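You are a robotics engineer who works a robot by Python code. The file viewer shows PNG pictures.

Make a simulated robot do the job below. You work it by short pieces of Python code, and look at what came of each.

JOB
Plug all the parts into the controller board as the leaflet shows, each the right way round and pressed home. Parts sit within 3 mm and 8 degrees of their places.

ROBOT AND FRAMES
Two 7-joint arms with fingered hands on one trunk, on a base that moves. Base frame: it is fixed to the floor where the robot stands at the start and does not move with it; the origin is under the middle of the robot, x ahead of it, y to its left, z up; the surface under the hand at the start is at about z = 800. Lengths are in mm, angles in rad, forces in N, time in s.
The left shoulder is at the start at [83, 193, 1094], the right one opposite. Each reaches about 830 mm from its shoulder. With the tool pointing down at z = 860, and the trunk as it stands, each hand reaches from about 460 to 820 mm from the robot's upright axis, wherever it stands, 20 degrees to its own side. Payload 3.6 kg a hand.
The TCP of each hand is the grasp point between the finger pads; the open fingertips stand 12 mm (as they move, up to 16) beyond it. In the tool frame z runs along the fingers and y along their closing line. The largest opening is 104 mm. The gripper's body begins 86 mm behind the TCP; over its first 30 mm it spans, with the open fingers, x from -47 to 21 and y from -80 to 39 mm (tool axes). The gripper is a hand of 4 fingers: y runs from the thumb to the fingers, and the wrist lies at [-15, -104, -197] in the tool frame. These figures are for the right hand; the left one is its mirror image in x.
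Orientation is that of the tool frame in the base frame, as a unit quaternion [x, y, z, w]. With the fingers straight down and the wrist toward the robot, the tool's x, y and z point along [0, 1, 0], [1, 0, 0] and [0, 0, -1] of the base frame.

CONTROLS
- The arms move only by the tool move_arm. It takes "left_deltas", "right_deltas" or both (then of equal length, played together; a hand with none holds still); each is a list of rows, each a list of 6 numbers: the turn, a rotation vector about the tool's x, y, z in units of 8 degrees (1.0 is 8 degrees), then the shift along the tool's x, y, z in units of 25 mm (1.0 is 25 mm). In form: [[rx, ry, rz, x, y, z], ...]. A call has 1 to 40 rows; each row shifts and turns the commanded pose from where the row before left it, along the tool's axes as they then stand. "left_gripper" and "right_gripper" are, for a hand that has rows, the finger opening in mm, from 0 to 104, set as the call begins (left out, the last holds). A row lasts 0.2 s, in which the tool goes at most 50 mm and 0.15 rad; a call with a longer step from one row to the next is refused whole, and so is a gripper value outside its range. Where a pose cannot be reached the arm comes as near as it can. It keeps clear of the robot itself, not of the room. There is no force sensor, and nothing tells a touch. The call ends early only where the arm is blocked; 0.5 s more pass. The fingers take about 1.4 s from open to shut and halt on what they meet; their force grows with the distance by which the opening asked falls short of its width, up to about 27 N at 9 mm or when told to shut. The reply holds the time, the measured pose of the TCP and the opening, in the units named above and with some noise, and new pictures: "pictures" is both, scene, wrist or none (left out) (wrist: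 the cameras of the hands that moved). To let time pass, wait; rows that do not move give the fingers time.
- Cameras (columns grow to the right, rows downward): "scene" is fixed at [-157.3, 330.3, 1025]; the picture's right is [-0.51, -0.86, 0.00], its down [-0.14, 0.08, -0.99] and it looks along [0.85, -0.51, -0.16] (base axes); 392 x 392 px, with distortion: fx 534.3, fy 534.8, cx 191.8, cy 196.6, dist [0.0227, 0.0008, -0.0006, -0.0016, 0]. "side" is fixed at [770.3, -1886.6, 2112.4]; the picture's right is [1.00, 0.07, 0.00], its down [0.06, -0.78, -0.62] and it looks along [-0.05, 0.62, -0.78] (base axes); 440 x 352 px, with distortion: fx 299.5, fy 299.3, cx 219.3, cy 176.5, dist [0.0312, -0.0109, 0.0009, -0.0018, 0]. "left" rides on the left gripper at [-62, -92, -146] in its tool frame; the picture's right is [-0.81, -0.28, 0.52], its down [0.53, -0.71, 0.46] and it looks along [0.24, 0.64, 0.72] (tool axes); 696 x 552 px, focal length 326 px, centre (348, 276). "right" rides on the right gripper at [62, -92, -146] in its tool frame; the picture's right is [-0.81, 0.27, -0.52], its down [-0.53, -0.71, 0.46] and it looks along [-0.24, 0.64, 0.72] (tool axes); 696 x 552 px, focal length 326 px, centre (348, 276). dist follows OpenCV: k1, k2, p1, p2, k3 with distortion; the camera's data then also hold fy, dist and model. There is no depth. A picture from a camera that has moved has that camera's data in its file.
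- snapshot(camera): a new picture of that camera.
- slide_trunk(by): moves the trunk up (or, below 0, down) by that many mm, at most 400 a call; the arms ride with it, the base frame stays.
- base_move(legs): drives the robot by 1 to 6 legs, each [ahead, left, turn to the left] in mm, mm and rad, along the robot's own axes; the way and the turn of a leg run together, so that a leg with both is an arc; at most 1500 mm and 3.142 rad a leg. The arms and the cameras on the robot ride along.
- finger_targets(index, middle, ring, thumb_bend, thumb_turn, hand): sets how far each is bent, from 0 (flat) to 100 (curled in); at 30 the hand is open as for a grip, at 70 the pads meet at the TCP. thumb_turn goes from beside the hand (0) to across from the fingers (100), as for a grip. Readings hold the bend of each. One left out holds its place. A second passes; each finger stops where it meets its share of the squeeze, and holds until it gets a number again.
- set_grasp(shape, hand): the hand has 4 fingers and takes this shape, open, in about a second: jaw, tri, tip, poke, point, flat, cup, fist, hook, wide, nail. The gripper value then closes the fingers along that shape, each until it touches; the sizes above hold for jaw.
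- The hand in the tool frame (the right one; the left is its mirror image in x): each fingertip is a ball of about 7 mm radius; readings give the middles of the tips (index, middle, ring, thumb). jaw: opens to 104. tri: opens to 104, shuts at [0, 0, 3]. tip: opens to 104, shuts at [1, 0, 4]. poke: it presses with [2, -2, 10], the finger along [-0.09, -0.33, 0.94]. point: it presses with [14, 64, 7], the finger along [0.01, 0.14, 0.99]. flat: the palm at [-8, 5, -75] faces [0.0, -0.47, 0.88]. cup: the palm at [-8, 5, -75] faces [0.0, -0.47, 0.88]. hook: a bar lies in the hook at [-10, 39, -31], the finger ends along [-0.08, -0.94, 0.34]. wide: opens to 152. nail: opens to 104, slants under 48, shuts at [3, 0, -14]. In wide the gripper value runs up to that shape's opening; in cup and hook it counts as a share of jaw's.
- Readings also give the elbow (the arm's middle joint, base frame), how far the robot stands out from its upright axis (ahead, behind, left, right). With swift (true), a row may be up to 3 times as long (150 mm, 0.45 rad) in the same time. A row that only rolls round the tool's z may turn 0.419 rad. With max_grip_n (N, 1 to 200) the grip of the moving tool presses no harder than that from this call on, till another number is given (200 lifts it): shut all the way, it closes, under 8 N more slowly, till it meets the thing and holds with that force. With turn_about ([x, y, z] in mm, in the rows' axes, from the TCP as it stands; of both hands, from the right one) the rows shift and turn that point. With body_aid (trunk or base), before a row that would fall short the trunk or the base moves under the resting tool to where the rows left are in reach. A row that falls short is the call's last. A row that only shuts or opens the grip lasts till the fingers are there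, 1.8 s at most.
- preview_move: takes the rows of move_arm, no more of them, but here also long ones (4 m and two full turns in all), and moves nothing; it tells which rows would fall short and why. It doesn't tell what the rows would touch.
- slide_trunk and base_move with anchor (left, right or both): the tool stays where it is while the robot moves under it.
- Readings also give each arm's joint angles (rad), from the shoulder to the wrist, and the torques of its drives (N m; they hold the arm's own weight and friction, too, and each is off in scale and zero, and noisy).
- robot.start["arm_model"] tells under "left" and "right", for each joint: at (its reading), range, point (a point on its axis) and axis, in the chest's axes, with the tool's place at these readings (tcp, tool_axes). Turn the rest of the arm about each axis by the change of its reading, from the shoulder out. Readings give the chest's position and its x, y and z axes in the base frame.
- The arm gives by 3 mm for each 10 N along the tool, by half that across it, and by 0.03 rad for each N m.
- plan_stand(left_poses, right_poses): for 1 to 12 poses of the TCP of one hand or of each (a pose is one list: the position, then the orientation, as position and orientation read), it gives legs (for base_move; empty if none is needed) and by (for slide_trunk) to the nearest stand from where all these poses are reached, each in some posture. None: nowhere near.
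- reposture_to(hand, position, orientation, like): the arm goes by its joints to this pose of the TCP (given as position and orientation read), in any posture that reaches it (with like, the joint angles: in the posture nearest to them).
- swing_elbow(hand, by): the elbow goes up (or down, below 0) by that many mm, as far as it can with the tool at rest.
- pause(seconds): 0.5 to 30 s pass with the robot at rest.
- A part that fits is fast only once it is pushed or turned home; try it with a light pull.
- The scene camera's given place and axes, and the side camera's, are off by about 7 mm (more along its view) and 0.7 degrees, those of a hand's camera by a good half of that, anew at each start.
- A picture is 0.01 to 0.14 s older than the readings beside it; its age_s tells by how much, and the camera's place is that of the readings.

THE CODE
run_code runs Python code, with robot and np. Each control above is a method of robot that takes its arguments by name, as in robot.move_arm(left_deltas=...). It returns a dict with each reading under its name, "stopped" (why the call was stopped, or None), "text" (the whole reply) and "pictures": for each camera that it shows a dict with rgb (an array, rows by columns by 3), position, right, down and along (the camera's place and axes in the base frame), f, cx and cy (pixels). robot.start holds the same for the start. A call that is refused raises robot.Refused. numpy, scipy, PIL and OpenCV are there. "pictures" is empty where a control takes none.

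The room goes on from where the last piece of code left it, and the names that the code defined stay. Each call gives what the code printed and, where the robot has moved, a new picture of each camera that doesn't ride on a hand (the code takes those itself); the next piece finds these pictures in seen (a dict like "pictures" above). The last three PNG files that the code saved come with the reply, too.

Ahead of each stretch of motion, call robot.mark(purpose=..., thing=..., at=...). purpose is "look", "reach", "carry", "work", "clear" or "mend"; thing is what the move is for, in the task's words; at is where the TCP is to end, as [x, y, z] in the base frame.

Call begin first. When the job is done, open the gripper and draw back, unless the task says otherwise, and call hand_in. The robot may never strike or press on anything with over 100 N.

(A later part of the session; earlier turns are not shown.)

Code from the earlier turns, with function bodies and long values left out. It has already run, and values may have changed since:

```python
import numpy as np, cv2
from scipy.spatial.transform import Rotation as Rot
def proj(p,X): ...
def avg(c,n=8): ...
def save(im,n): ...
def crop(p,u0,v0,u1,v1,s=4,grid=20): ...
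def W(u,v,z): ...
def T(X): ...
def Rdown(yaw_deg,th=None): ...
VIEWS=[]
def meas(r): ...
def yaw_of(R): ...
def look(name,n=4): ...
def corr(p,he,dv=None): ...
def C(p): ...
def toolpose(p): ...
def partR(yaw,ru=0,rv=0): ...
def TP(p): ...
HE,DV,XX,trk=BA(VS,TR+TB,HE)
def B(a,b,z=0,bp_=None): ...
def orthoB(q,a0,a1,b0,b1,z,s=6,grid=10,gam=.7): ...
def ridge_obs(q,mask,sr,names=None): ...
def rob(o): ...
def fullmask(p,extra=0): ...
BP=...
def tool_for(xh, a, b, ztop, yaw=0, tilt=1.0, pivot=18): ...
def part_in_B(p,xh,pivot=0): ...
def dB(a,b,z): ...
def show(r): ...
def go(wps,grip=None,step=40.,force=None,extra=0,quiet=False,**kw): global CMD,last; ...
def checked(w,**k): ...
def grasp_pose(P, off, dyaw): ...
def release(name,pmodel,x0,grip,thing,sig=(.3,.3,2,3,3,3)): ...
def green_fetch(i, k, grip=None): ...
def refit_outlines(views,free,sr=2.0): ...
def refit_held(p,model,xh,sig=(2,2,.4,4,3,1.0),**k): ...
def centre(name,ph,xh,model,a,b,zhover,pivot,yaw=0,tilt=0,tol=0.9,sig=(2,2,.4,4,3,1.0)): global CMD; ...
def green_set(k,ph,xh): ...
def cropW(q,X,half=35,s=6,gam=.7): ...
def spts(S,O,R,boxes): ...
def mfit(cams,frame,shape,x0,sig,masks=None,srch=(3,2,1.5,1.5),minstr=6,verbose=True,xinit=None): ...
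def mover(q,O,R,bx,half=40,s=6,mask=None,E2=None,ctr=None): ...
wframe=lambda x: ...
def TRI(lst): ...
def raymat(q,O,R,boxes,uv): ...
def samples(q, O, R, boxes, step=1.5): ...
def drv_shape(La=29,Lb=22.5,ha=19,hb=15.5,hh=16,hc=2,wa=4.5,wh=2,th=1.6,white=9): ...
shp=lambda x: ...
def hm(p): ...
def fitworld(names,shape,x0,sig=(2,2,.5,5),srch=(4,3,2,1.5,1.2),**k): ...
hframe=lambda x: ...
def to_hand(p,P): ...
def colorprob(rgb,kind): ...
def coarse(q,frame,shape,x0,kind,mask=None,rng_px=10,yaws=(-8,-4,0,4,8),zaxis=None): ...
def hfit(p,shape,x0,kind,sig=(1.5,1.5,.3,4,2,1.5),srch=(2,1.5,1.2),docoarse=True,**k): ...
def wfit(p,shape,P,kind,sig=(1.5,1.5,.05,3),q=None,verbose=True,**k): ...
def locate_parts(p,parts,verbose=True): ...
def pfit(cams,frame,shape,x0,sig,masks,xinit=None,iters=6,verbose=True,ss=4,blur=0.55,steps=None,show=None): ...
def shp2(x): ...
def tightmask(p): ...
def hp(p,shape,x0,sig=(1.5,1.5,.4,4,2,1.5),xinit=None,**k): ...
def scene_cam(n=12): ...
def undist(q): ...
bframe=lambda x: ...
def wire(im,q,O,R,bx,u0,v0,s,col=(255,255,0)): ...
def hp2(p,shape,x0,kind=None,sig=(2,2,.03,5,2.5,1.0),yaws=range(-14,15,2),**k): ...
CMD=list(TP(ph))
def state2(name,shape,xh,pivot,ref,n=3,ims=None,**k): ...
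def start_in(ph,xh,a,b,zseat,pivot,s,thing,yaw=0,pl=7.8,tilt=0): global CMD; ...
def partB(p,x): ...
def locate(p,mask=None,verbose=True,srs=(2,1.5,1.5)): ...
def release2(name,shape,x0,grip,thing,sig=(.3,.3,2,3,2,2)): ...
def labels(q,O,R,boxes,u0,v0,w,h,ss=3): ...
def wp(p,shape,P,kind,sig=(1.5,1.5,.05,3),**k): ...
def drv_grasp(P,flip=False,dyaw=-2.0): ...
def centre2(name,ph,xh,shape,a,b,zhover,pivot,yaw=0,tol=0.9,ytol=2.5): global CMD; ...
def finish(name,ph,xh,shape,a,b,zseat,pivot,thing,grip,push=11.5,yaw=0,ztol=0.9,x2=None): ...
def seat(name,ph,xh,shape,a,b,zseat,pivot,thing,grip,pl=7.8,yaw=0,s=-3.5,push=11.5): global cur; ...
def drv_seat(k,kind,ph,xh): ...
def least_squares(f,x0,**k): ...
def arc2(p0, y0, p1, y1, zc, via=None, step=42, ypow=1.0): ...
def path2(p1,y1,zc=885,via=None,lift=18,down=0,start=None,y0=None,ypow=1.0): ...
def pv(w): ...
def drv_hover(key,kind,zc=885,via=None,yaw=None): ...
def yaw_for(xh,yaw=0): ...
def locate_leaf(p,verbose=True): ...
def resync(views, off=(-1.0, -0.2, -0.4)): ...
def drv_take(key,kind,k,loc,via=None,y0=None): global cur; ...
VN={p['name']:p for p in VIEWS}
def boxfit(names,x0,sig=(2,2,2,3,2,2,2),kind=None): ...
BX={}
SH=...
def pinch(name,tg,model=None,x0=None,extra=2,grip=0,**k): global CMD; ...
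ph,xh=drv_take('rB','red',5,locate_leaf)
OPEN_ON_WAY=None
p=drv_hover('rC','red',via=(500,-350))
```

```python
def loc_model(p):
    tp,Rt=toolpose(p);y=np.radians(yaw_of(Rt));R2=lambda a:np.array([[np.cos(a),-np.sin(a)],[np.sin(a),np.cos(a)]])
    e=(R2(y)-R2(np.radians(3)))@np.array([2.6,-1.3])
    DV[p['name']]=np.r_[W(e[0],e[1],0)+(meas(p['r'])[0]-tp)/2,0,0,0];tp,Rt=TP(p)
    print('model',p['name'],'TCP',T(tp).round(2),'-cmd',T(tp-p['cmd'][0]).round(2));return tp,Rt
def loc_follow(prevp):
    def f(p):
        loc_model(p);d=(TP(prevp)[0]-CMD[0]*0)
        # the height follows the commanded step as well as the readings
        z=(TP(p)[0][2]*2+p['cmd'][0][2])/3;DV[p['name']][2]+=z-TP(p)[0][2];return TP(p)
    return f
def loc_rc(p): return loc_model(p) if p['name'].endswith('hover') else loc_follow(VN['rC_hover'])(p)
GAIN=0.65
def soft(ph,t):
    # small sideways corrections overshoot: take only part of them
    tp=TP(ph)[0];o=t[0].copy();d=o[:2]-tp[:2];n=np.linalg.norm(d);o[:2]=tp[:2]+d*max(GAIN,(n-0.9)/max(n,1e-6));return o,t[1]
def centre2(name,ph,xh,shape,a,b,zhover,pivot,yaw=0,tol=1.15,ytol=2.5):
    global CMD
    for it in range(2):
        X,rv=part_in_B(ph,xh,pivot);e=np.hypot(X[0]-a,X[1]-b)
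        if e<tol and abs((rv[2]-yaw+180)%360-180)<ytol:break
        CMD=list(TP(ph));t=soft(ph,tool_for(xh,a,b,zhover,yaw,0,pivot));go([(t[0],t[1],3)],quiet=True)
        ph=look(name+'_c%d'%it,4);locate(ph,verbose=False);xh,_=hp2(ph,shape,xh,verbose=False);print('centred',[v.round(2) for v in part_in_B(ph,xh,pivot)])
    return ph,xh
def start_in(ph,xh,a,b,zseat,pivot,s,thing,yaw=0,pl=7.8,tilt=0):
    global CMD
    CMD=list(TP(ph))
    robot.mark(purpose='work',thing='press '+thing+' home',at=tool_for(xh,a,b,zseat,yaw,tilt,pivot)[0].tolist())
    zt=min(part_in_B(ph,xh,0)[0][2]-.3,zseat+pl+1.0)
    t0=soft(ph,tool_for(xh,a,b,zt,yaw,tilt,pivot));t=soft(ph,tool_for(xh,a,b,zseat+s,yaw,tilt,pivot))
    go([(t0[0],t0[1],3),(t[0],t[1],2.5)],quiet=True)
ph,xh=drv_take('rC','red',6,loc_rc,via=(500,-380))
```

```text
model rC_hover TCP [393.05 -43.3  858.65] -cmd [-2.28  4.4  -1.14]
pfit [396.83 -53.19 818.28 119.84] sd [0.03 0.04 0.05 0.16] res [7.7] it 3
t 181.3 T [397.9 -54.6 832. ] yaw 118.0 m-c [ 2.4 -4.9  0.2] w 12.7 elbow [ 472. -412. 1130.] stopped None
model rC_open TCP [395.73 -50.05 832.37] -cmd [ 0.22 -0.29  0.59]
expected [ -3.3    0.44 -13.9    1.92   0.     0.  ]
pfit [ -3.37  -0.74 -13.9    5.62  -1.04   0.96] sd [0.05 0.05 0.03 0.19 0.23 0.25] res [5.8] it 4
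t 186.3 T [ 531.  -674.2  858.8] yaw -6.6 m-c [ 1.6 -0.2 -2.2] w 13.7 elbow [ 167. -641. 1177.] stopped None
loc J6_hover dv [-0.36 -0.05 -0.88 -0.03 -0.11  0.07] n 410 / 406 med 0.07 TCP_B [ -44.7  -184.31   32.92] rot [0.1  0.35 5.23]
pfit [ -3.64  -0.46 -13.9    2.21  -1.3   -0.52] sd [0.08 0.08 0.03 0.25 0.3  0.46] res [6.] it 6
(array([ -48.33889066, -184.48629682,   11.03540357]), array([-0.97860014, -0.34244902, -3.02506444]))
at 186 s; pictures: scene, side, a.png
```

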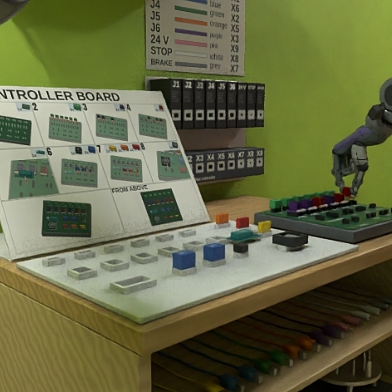

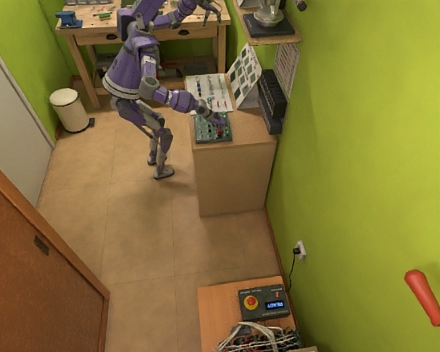

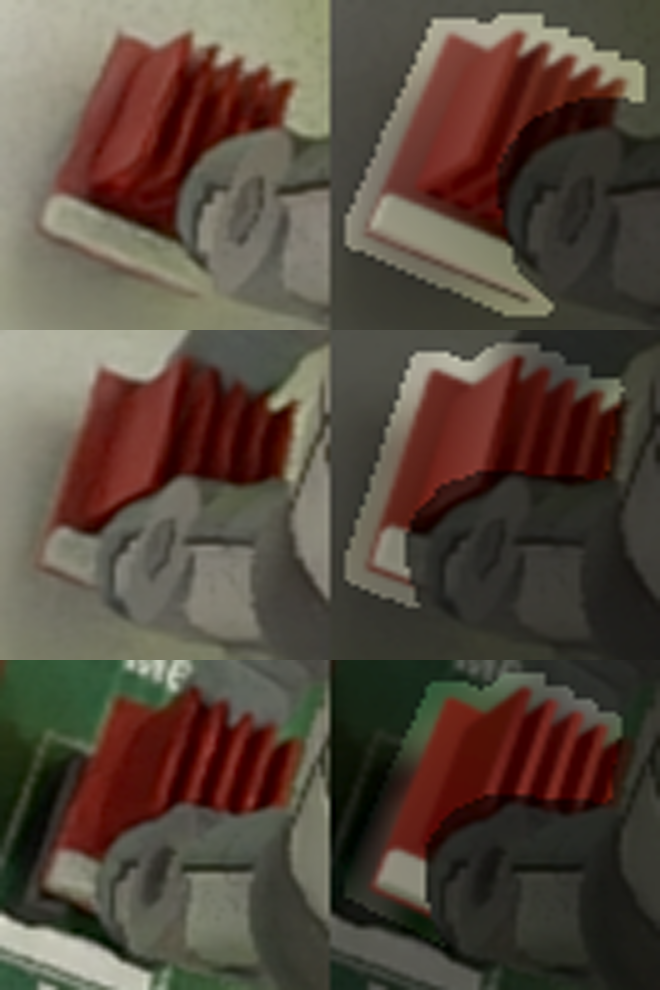

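```python
drv_seat(6,'red',ph,xh)
VN={p['name']:p for p in VIEWS}
X=W(503,-312,820)
save(np.vstack([np.hstack([cropW(C(VN[n]),X,h,660/2/h) for n,h in ns]) for ns in ((('rA_hover',66),('pB_hover',82.5)),(('R1',44),('R0',44)))]),'b.png') if False else None
ims=[cv2.resize(cropW(C(VN[n]),X,h,6),(660,660)) for n,h in (('rA_hover',66),('pB_hover',80),('R1',44),('R0',44))]
save(np.vstack([np.hstack(ims[:2]),np.hstack(ims[2:])]),'b.png')
S3=avg('scene',12);save((255*(crop(S3,215,215,305,265,15)/255.)**.7).astype(np.uint8),'s.png')
```

```text
centred [array([ -48.94, -185.62,   11.15]), array([-0.96, -1.17, -0.35])]
J6_a TCP [ -45.34 -184.87   26.72] cmd [ -45.59 -185.03   19.99] tip [ -48.54 -185.34    4.85] rot [-2.3 -2.   0.4] inhand [ -3.4  -0.3 -13.9   2.7  -2.   -2.3] F [-3.9 -0.9 14. ]
J6_home TCP [ -44.79 -184.96   21.88] cmd [ -45.59 -185.03   11.99] tip [ -47.9  -186.42    0.05] rot [-6.2 -2.2  0.2] inhand [ -3.4  -0.7 -13.9   2.6  -5.9  -2.6] F [-5.6 -0.1 21.8]
J6_pull TCP [ -44.93 -185.23   23.27] cmd [ -45.19 -185.     24.68] tip [ -48.87 -186.35    1.48] rot [-7.1 -1.6 -1.5] inhand [ -4.   -0.3 -13.9   0.8  -6.9  -2.4] F [-1.5 -0.7 -4.7]
pfit [ -48.9  -185.24    9.25    1.74   -0.08   -0.92] sd [0.1  0.07 0.15 0.2  0.24 0.35] res [5.2] it 5
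at 192 s; pictures: scene, side, a.png, b.png, s.png
```

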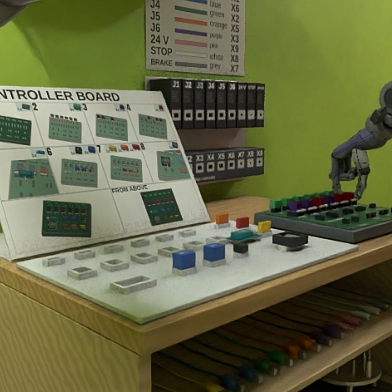

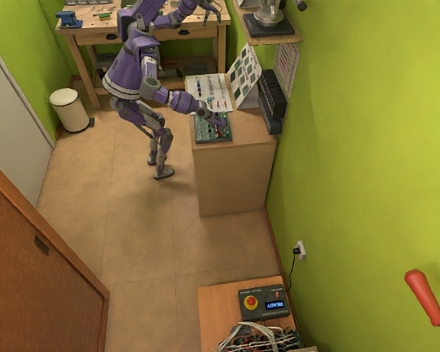

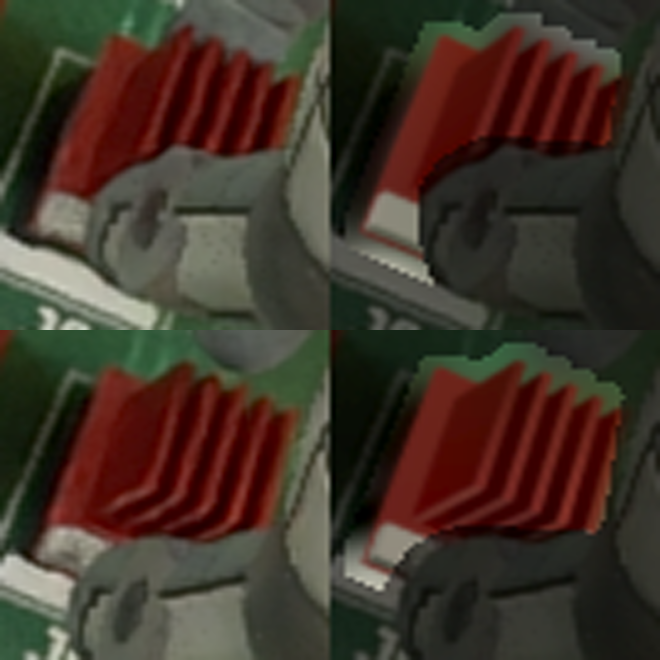

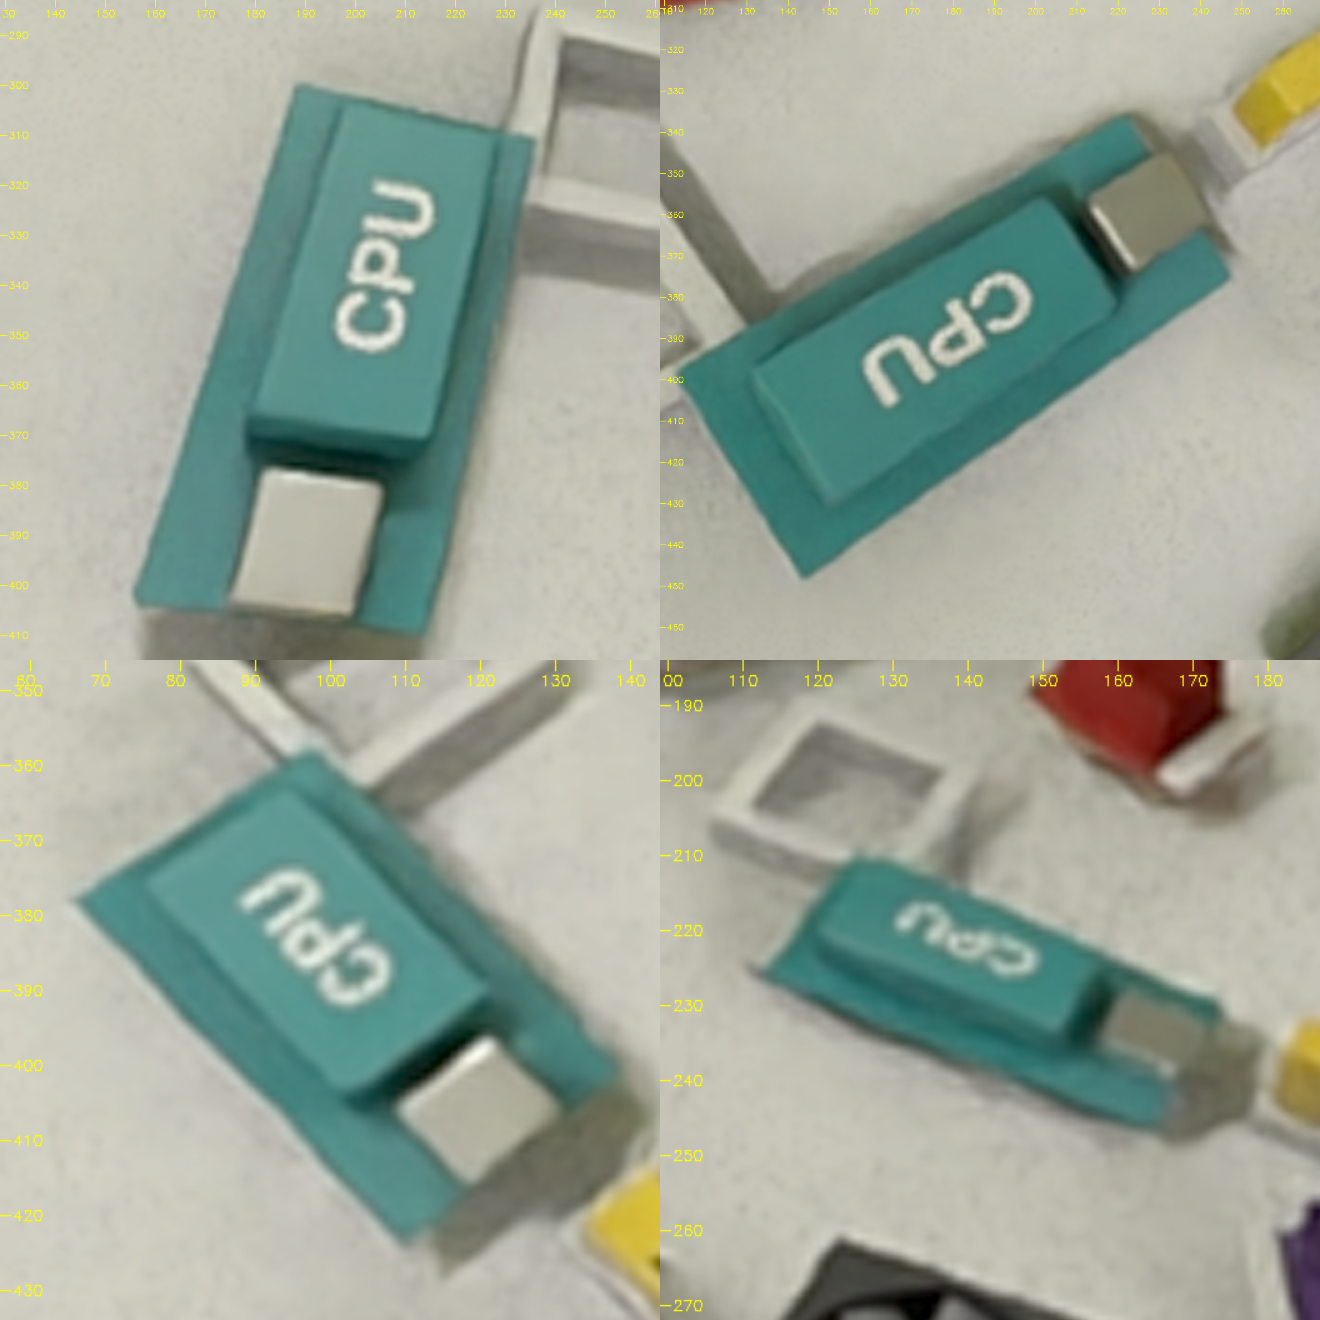

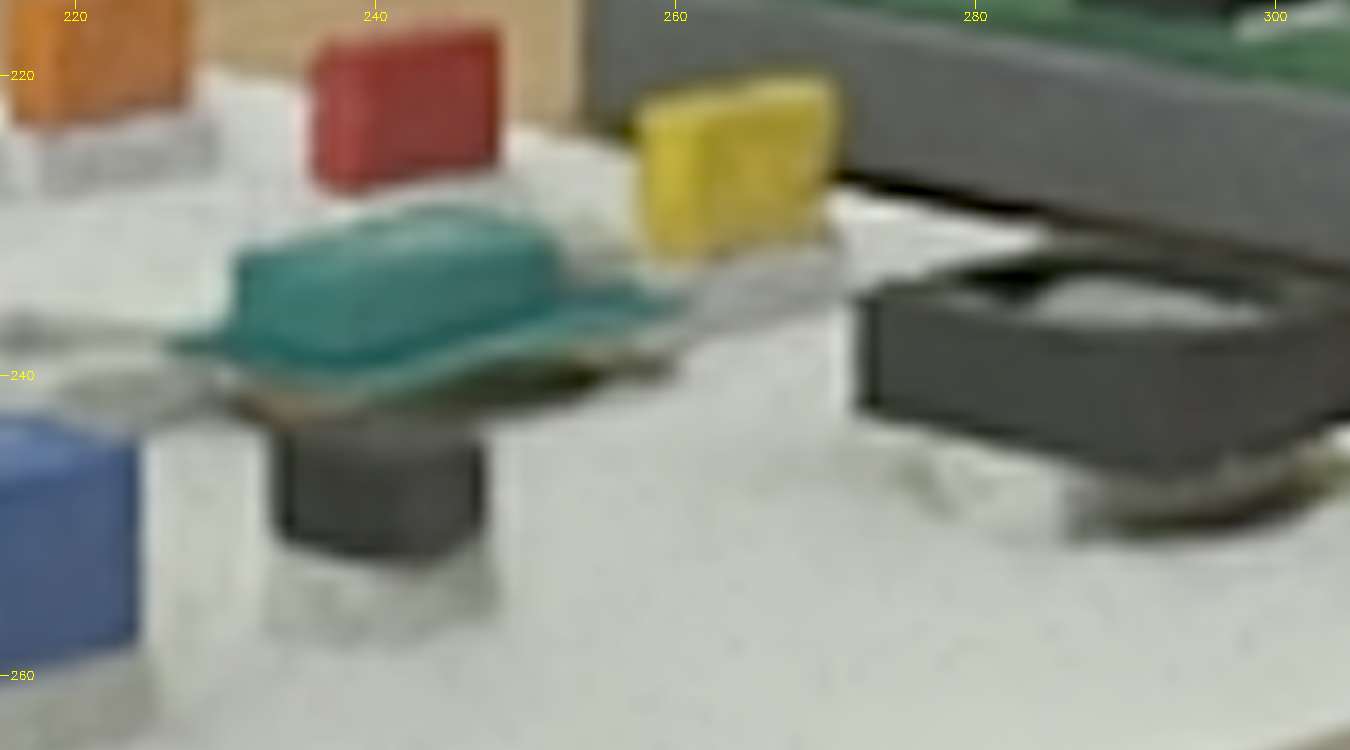

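```python
def cpu_shape(x):
    La,Lb,ba,bb,bh,bc,ua,ub,uh,uc=x[4:14]
    return [((0,0,-.8),(La,Lb,1.6),0),((0,bc,bh/2),(ba,bb,bh),10),((0,uc,uh/2),(ua,ub,uh),1)]
print(TRI([('rA_hover',188.5,300),('pB_hover',144,448),('R1',66,378)]),TRI([('rA_hover',156,403),('pB_hover',247,375.5),('R1',110,424)]),TRI([('rA_hover',236,310.5),('pB_hover',113,398)]),TRI([('rA_hover',214,410.5),('pB_hover',223,335.5)]))
print(TRI([('rA_hover',197.5,303.5),('pB_hover',150.5,430),('R1',75.5,376)]),TRI([('rA_hover',179,366),('pB_hover',219,382),('R1',102,403)]))
vs=[VN[n] for n in('rA_hover','pB_hover','R1','R0')];sh=[]
x0=np.array([502.5,-313,818.3,180,27.4,57.4,18,36,10,-6,12,12,5,22])
x=mfit([C(p) for p in vs],wframe,cpu_shape,x0,[2,2,.5,2,1,1,2,2,3,2,2,2,2,2],masks=[hm(p) for p in vs],srch=(5,3,2,1.5))
x=pfit([C(p) for p in vs],wframe,cpu_shape,x,[2,2,.5,2,1,1,2,2,3,2,2,2,2,2],[hm(p) for p in vs],show=sh,steps=np.r_[.2,.2,.2,.5,[.3]*10])
xC=x;save(np.vstack([np.hstack(sh[:2]),np.hstack(sh[2:])]),'a.png')
save(np.hstack([orthoB(C(VN[n]),-125,-83,-56,14,8,9,5) for n in('J1_hover','J2_hover')]),'b.png')
for via in (None,(520,-480)):
    pv(path2(W(503,-313,830),178,via=via,down=28))
```

```text
(array([ 492.4, -283.3,  818. ]), [[-0.6, -0.0], [-0.2, -0.4], [0.1, -0.1]]) (array([ 491.1, -340.7,  817.2]), [[-1.3, 0.6], [-0.2, -0.4], [-0.0, -0.5]]) (array([ 519.8, -283.9,  819.5]), [[-0.3, -0.0], [-0.2, -0.3]]) (array([ 518.5, -341.9,  819.7]), [[-0.7, -0.1], [-0.3, -0.5]])
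(array([ 497.2, -288.4,  826.3]), [[-0.4, 0.5], [-0.0, -0.9], [-0.6, -0.2]]) (array([ 496.7, -323.4,  826.7]), [[0.4, -0.8], [-0.2, 0.0], [0.2, 0.5]])
fit [ 503.29 -312.17  818.45  178.8    23.66   57.6    17.95   36.02   10.93   -5.83   14.58   10.95    9.37   22.27] sd [0.04 0.06 0.22 0.11 0.06 0.12 0.32 0.14 0.31 0.13 0.22 0.2  0.56 0.09] n 646 med px 0.20
pfit [ 503.74 -312.06  817.69  178.87   24.36   57.22   18.8    36.45   11.71   -5.55   13.01   10.6    10.74   22.56] sd [0.03 0.05 0.11 0.05 0.06 0.09 0.09 0.09 0.2  0.08 0.08 0.12 0.28 0.07] res [11.   6.9 10.7 13.8] it 5
33 every row is in reach
33 every row is in reach
at 192 s; pictures: scene, side, a.png, b.png
```

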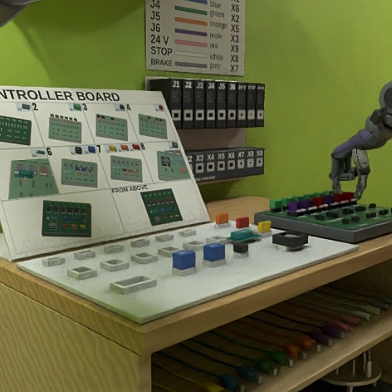

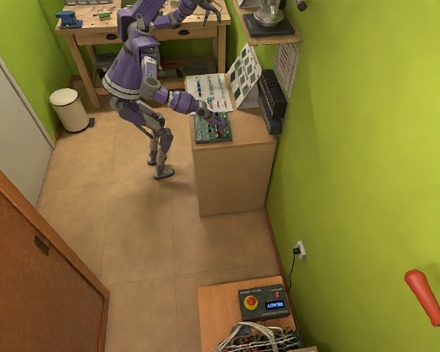

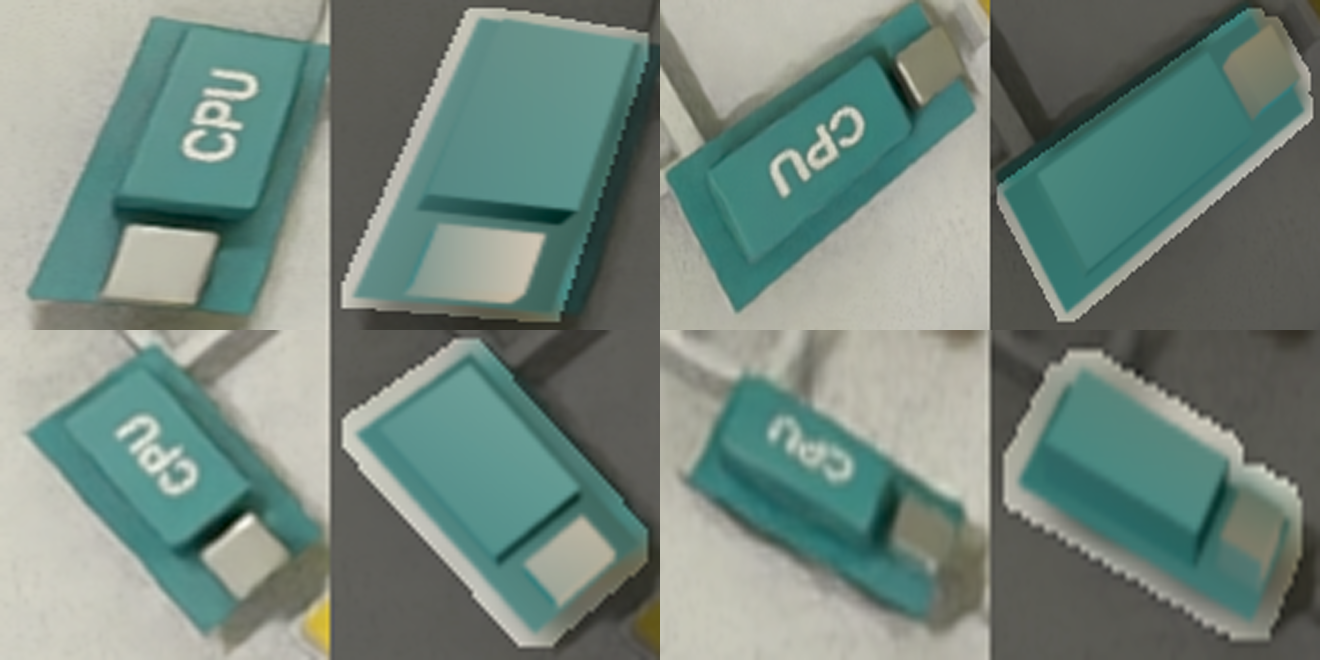

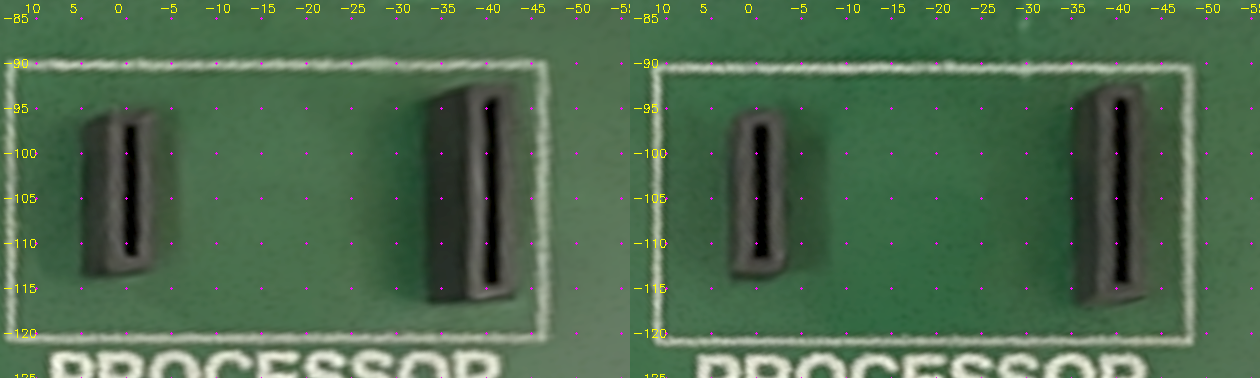

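```python
fr6=lambda x:(W(*x[:3]),partR(x[3],x[14],x[15]))
x0=np.array([505.45,-312.45,818.3,178.7,27.4,57.6,17.5,36,9,-6.5,12,12,5,22.5,0,0]);sh=[]
x=pfit([C(p) for p in vs],fr6,cpu_shape,x0,[1,1,1,2,.3,.3,1,1,2,1,1,1,2,1,3,3],[hm(p) for p in vs],show=sh,steps=np.r_[.2,.2,.2,.5,[.3]*10,.8,.8],iters=10)
xC=x;save(np.vstack([np.hstack(sh[:2]),np.hstack(sh[2:])]),'a.png')
qs=undist(scene_cam());im=(255*(crop(qs,215,215,275,255,22)/255.)**.7).astype(np.uint8);wire(im,qs,*fr6(x),cpu_shape(x),215,215,22);save(im,'s.png')
```

```text
pfit [ 505.42 -312.12  817.69  178.93   27.79   57.3    16.84   35.76    9.37   -5.82   11.09   12.74    6.92   22.37    0.91   -1.24] sd [0.02 0.04 0.09 0.04 0.04 0.07 0.07 0.1  0.19 0.08 0.05 0.06 0.16 0.05 0.2  0.19] res [ 8.3  7.3 10.  12.6] it 9
at 192 s; pictures: a.png, s.png
```

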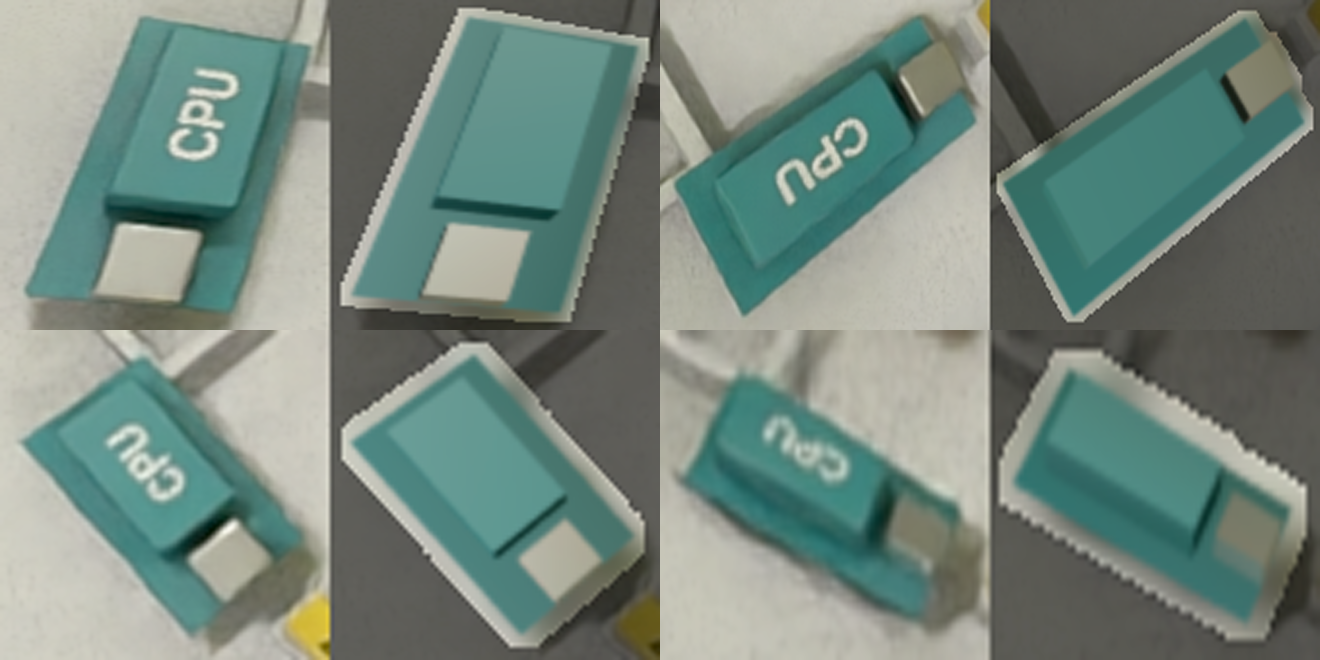

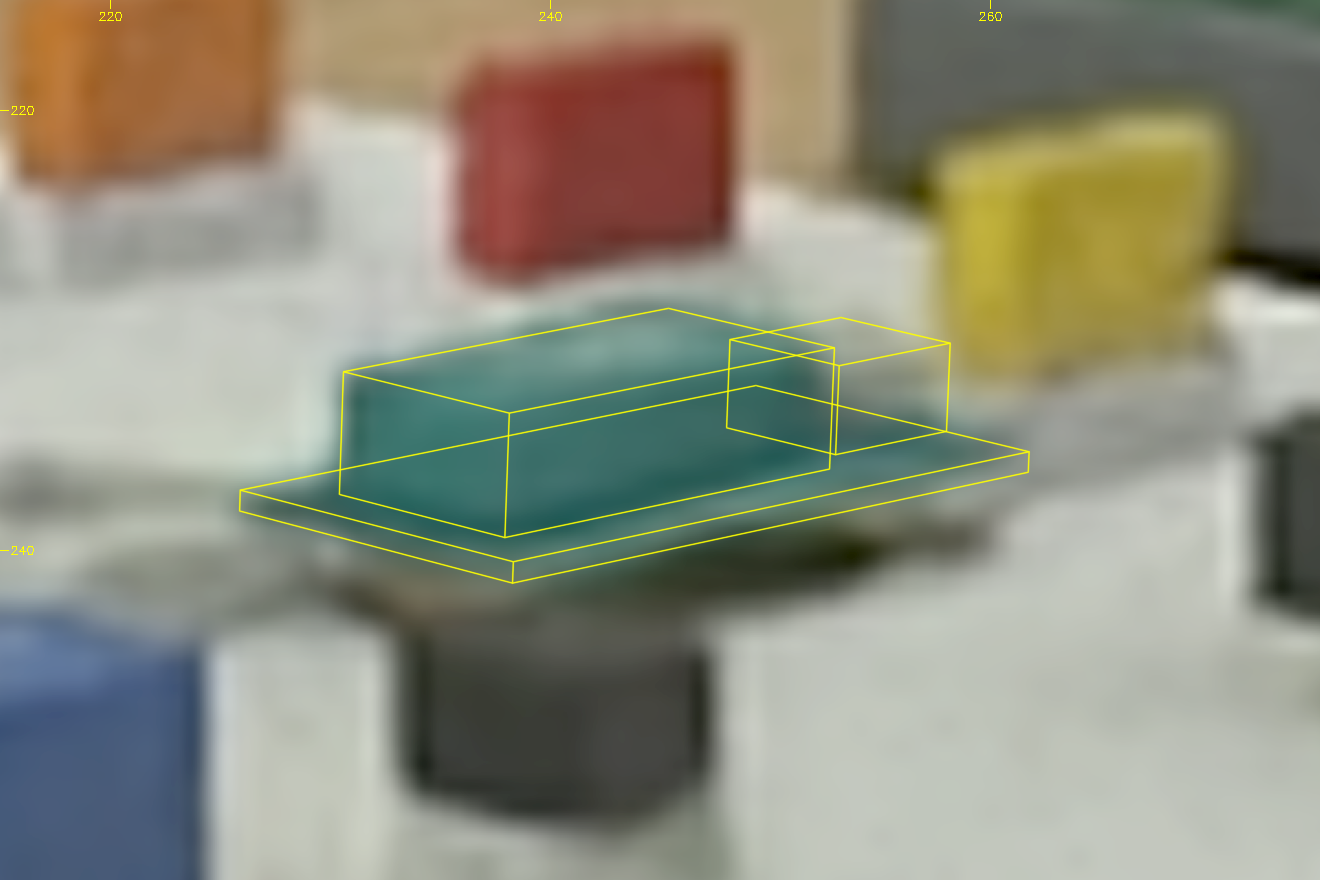

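```python
CS=cpu_shape(np.r_[0,0,0,0,27.6,57.4,17.0,35.8,9.5,-5.85,11.1,12.7,6.8,22.35]);CS=[(a,b,0 if m==10 else m) for a,b,m in CS]
CP=np.array([505.42,-312.12,817.9,178.9])
TILT=Rot.from_euler('x',-2.5,degrees=True).as_matrix()
def cpu_grasp(P):
    g=grasp_pose(np.r_[P[:2],P[2]+9.5,P[3]],(-1.8,1.0,-0.3),-2)
    return g[0],g[1]@TILT
tg=cpu_grasp(CP);print(T(tg[0]))
robot.mark(purpose='reach',thing='processor',at=tg[0].tolist())
w=path2(tg[0]+[0,0,28]-W(-5.2,2.6,0),CP[3]-2,885);n=len(w)
w=[(a,R@Rot.from_euler('x',-2.5*i/(n-1),degrees=True).as_matrix(),s) for i,(a,R,s) in enumerate(w)]
checked(w,grip=27)
p=look('cpu_hover',5);VN[p['name']]=p;save(crop(p,0,0,696,552,2,50),'r.png');print(last['right_joint angles'],last['right_fingertips'])
```

```text
[ 503.67671281 -311.02412147  827.7       ]
t 198.0 T [ 509.7 -313.5  857.7] yaw 177.2 m-c [0.8 0.1 2. ] w 26.5 elbow [ 444. -489. 1181.] stopped None
[2.094, 0.927, -2.086, 1.552, 2.164, -1.552, -2.316] [[-0.1, 21.1, 4.3], [-8.9, -4.5, -47.1], [-25.1, -6.9, -55.9], [0.4, -21.9, 2.3]]
at 198 s; pictures: scene, side, r.png
```

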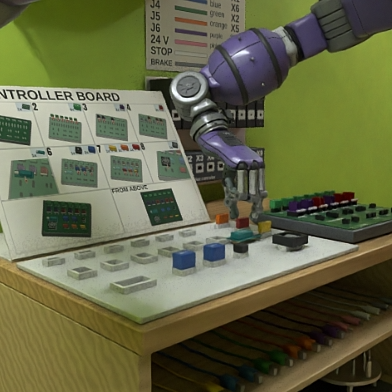

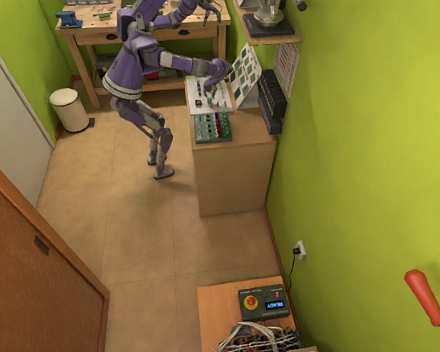

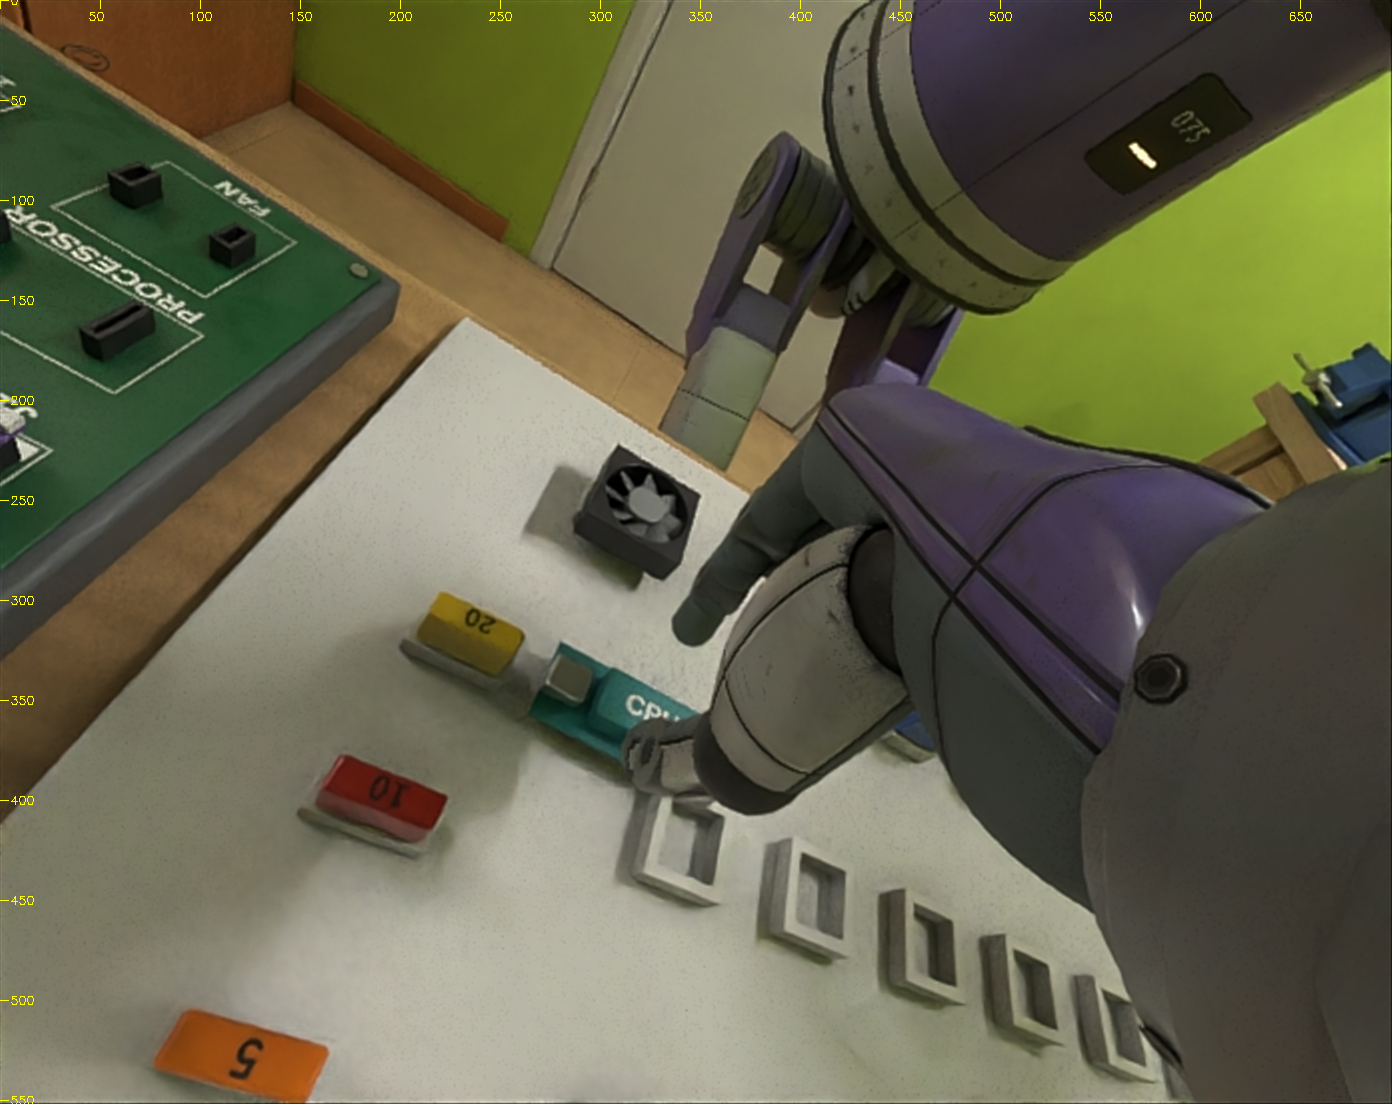

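```python
FS=[((0,0,-8.5),(8.4,26.0,17.0),0)]
FP={}
for k,ns in (('Fy',['rA_hover','J1_hover','pB_hover','rB_hover','J1_hover2']),('Fr',['rA_hover','J1_hover','pB_hover','M1_way','rB_hover']),('Fo',['rA_hover','J1_hover','pB_hover','M1_way'])):
    vs=[VN[n] for n in ns];FP[k]=pfit([C(q) for q in vs],wframe,lambda x:FS,np.r_[BX[k][:2],834.2,0.3],[1,1,.5,2],[hm(q) for q in vs],steps=np.array([.2,.2,.2,.8]))
def locate_mix(p,parts,dv0=None,ridge=True,verbose=True):
    if dv0 is None: loc_model(p);dv0=DV[p['name']].copy()
    dv=dv0.copy();sg=np.array([2,2,1.5,.25,.25,.15])
    for it in range(2):
        q=corr(p,HE,dv);Xs=[];uv=[]
        for P,shape,kind in parts:
            xi=coarse(q,wframe,shape,P,kind,hm(p),yaws=(0,)) if (kind and it==0) else np.array(P,float)
            x=pfit([q],wframe,lambda x:shape,xi,[2,2,.01,1.0],[hm(p)],steps=np.array([.2,.2,.2,.8]),verbose=False)
            Xs.append(W(*P[:3]));uv.append(proj(q,W(*x[:3])))
        Xs=np.array(Xs);uv=np.array(uv)
        def f1(d): return np.r_[rob((proj(corr(p,HE,d),Xs)-uv).ravel()/0.4),(d-dv0)/sg]
        dv=least_squares(f1,dv,x_scale=sg).x
        if ridge:
            for sr in(3.5,1.5):
                Pb,c,n,I=ridge_obs(corr(p,HE,dv),fullmask(p),sr);X=W(*BP[:3])+Pb@partR(BP[3]).T
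                if len(Pb)>15: dv=least_squares(lambda d:np.r_[f1(d),rob(((proj(corr(p,HE,d),X)-c)*n).sum(1)/0.3)*.4],dv,x_scale=sg).x
    DV[p['name']]=dv;tp,Rt=TP(p)
    if verbose:print('mix',p['name'],'dv',dv.round(2),'part res',(proj(C(p),Xs)-uv).round(2).tolist(),'ridge',len(Pb) if ridge else 0,'TCP',T(tp).round(2))
    return tp,Rt
LM=[(FP['Fy'],FS,'yellow'),(FP['Fr'],FS,'red'),(FP['Fo'],FS,'orange')]
locate_mix(p,LM+[(CP,CS,'teal')])
x,i1=wp(p,CS,CP,'teal');save(i1,'a.png')
```

```text
pfit [ 507.48 -367.89  834.04    0.14] sd [0.03 0.03 0.05 0.12] res [13.6 10.6 11.5  7.  10.7] it 5
pfit [ 557.53 -367.68  834.1     0.5 ] sd [0.02 0.02 0.04 0.11] res [10.5  9.1  9.9 11.4  7.5] it 3
pfit [ 607.48 -367.4   834.21    0.3 ] sd [0.04 0.02 0.06 0.13] res [5.9 7.4 8.  7.4] it 3
model cpu_hover TCP [ 504.29 -311.1   857.37] -cmd [-4.58  2.52  1.67]
mix cpu_hover dv [-4.88  0.24 -0.71  0.13 -0.04  0.07] part res [[0.86, -0.6], [-0.03, -0.71], [-0.53, -0.07], [0.87, 0.07]] ridge 122 TCP [ 504.64 -312.41  856.35]
pfit [ 505.6  -312.7   817.9   179.63] sd [0.06 0.06 0.05 0.16] res [8.5] it 5
at 198 s; pictures: a.png
```

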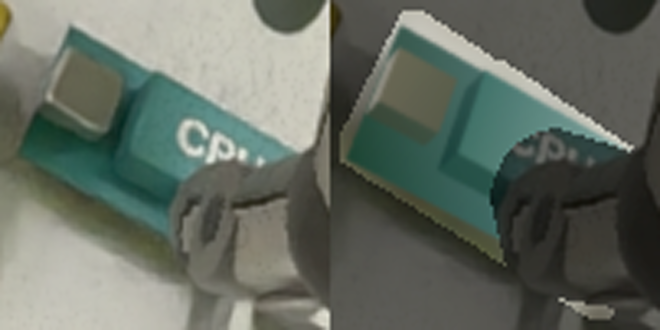

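```python
CP[:]=[505.5,-312.5,817.9,179.2]
def cpu_grasp(P):
    g=grasp_pose(np.r_[P[:2],P[2]+9.5,P[3]],(-1.6,2.5,-0.3),-2)
    return g[0],g[1]@TILT
tg=cpu_grasp(CP);CMD=list(TP(p));d=tg[0]-CMD[0]
go([(tg[0]-[0,0,d[2]*.55],tg[1],20),(tg[0],tg[1],10)])
pa=look('cpu_open',4);locate_mix(pa,LM[:2]+[(CP,CS,'teal')])
def to_hand6(p,P):
    tp,Rt=TP(p);M=Rdown(0)@Rt.T;Rp=partR(0).T@M@partR(P[3])
    ya=np.degrees(np.arctan2(Rp[1,0],Rp[0,0]));rv=np.degrees(Rot.from_matrix(Rp@Rot.from_euler('z',-ya,degrees=True).as_matrix()).as_rotvec())
    return np.r_[T(M@(W(*P[:3])-tp)),ya,rv[0],rv[1]]
print(to_hand6(pa,CP).round(2),last['right_fingertips'])
save(cropW(C(pa),W(505,-318,822),55,9),'a.png')
qs=undist(scene_cam());im=(255*(crop(qs,215,205,275,250,20)/255.)**.7).astype(np.uint8);wire(im,qs,*wframe(CP),CS[:2],215,205,20);save(im,'s.png')
```

```text
t 198.9 T [ 509.6 -311.2  826.8] yaw 177.2 m-c [ 5.6 -1.3 -0.9] w 26.5 elbow [ 449. -484. 1165.] stopped None
model cpu_open TCP [ 504.06 -308.78  827.53] -cmd [ 0.03  1.14 -0.17]
mix cpu_open dv [-5.38  0.68 -0.61  0.08 -0.1   0.11] part res [[0.65, -0.32], [-0.37, -0.26], [0.2, 0.09]] ridge 116 TCP [ 503.98 -309.77  827.51]
[-2.06  2.71 -9.52  1.92  0.32  2.46] [[-0.1, 21.1, 4.3], [-8.9, -4.5, -47.1], [-25.1, -6.9, -55.9], [0.4, -21.9, 2.3]]
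at 199 s; pictures: scene, side, a.png, s.png
```

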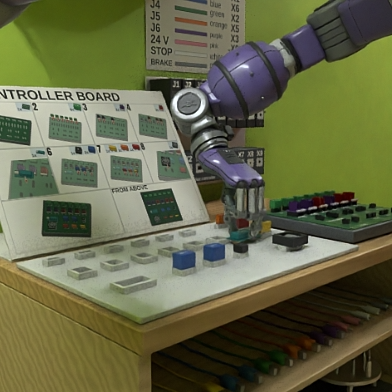

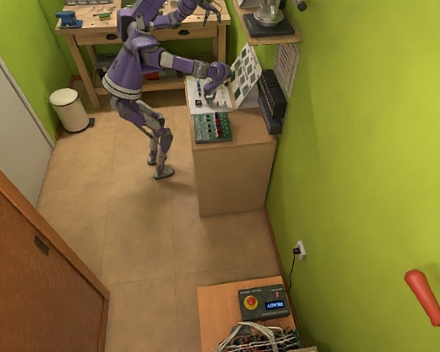

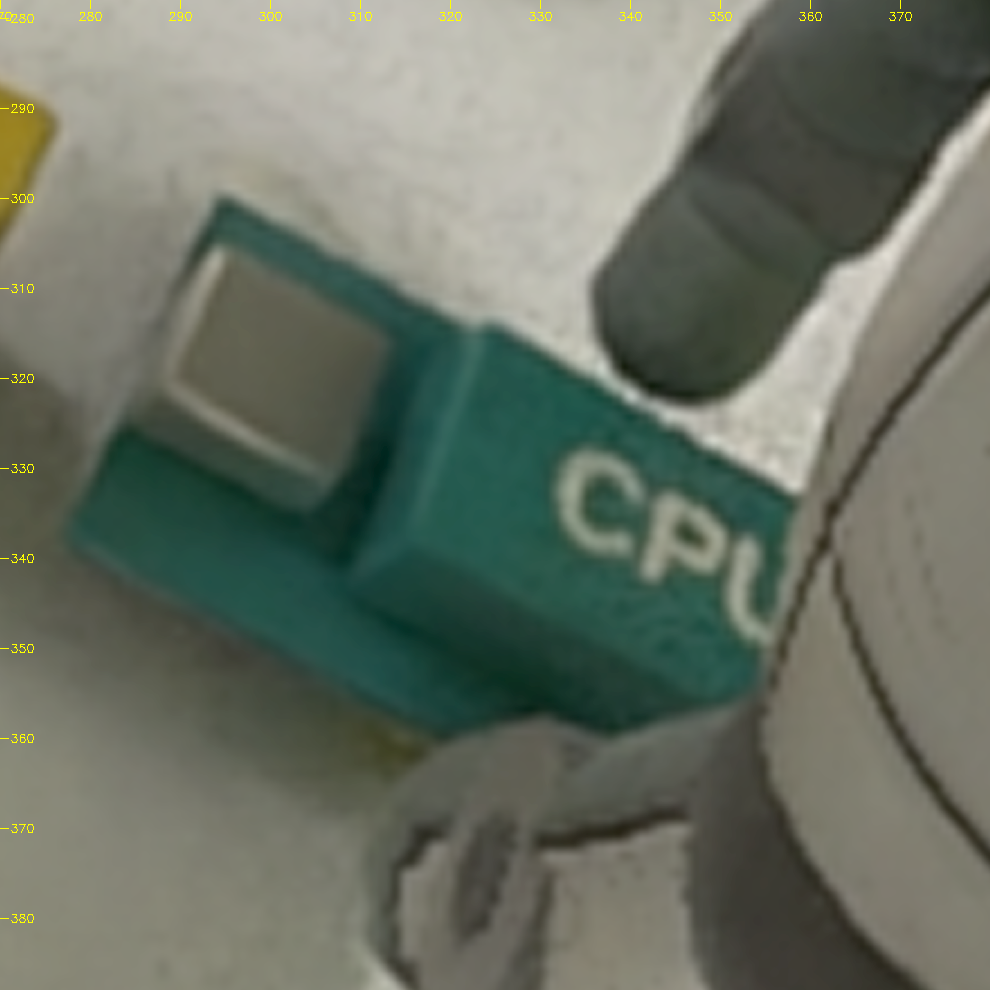

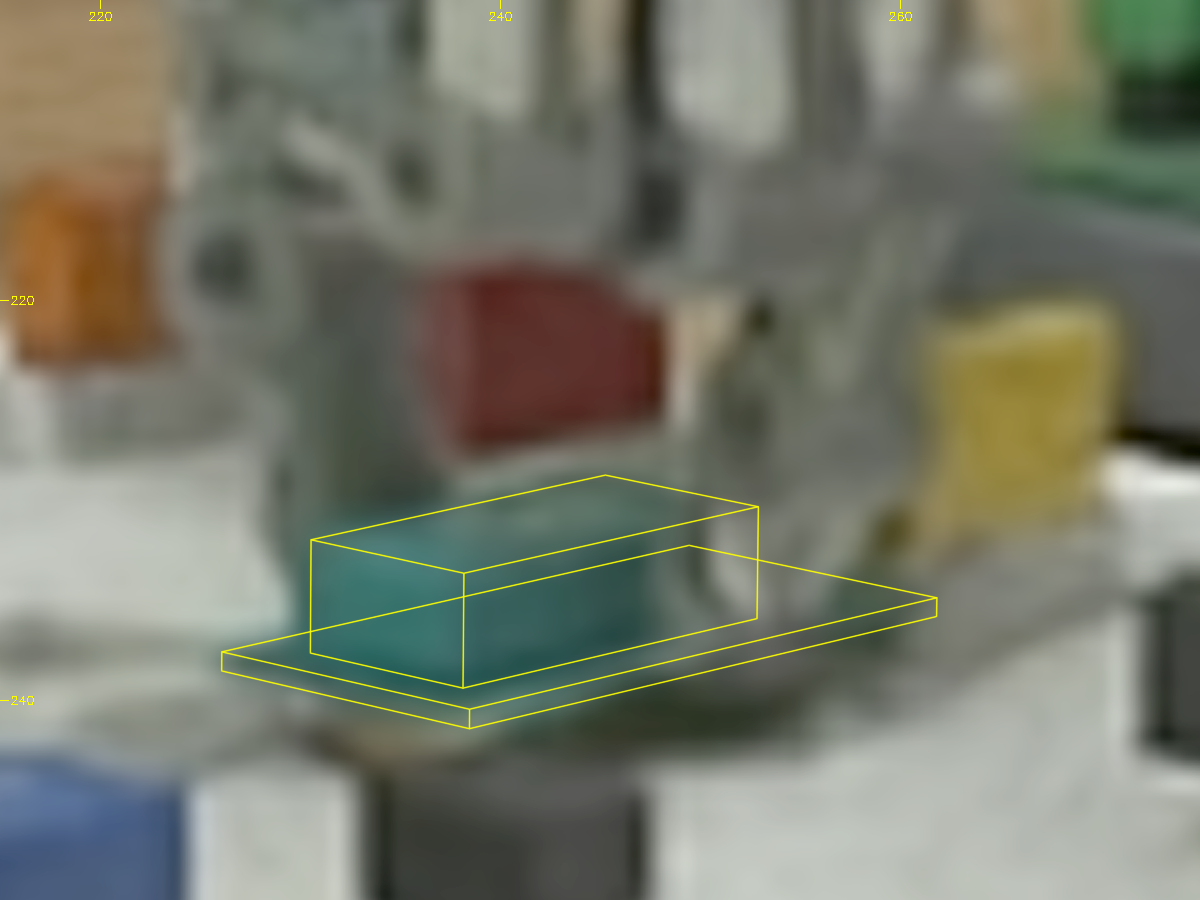

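```python
go([],grip=5,extra=2)
pb=look('cpu_closed',4)
x0=to_hand6(pa,CP)
xh,i1=hp(pb,CS,x0,sig=(2,2,.05,4,2,1.0),iters=8);print(last['right_fingertips'])
robot.mark(purpose='carry',thing='processor to its socket',at=B(-102,-23,30).tolist())
go([(CMD[0]+[0,0,10],CMD[1],7),(CMD[0]+[0,0,26],CMD[1],16)])
pc=look('cpu_lift',4);x2,i2=hp(pc,CS,xh,sig=(2,2,.05,4,3,2),iters=8)
save(np.vstack([i1,i2]),'a.png')
save((255*(crop(avg('scene',10),215,195,275,250,18)/255.)**.7).astype(np.uint8),'s.png')
```

```text
t 200.0 T [ 509.4 -311.3  827.3] yaw 177.2 m-c [ 5.3 -1.4 -0.4] w 16.5 elbow [ 448. -483. 1165.] stopped None
pfit [-2.92  3.39 -9.52  0.05 -1.3   1.36] sd [0.08 0.07 0.05 0.27 0.42 0.33] res [9.7] it 7
[[0.0, 14.3, 3.6], [-9.0, -2.7, -52.1], [-24.7, -6.3, -60.9], [-0.2, -13.6, 2.2]]
t 201.1 T [ 507.8 -311.4  853.3] yaw 177.2 m-c [ 3.8 -1.4 -0.4] w 12.8 elbow [ 441. -489. 1174.] stopped None
pfit [-3.02  4.18 -9.52 -7.07 -1.27  2.24] sd [0.07 0.07 0.05 0.33 0.54 0.22] res [8.7] it 7
at 201 s; pictures: scene, side, a.png, s.png
```

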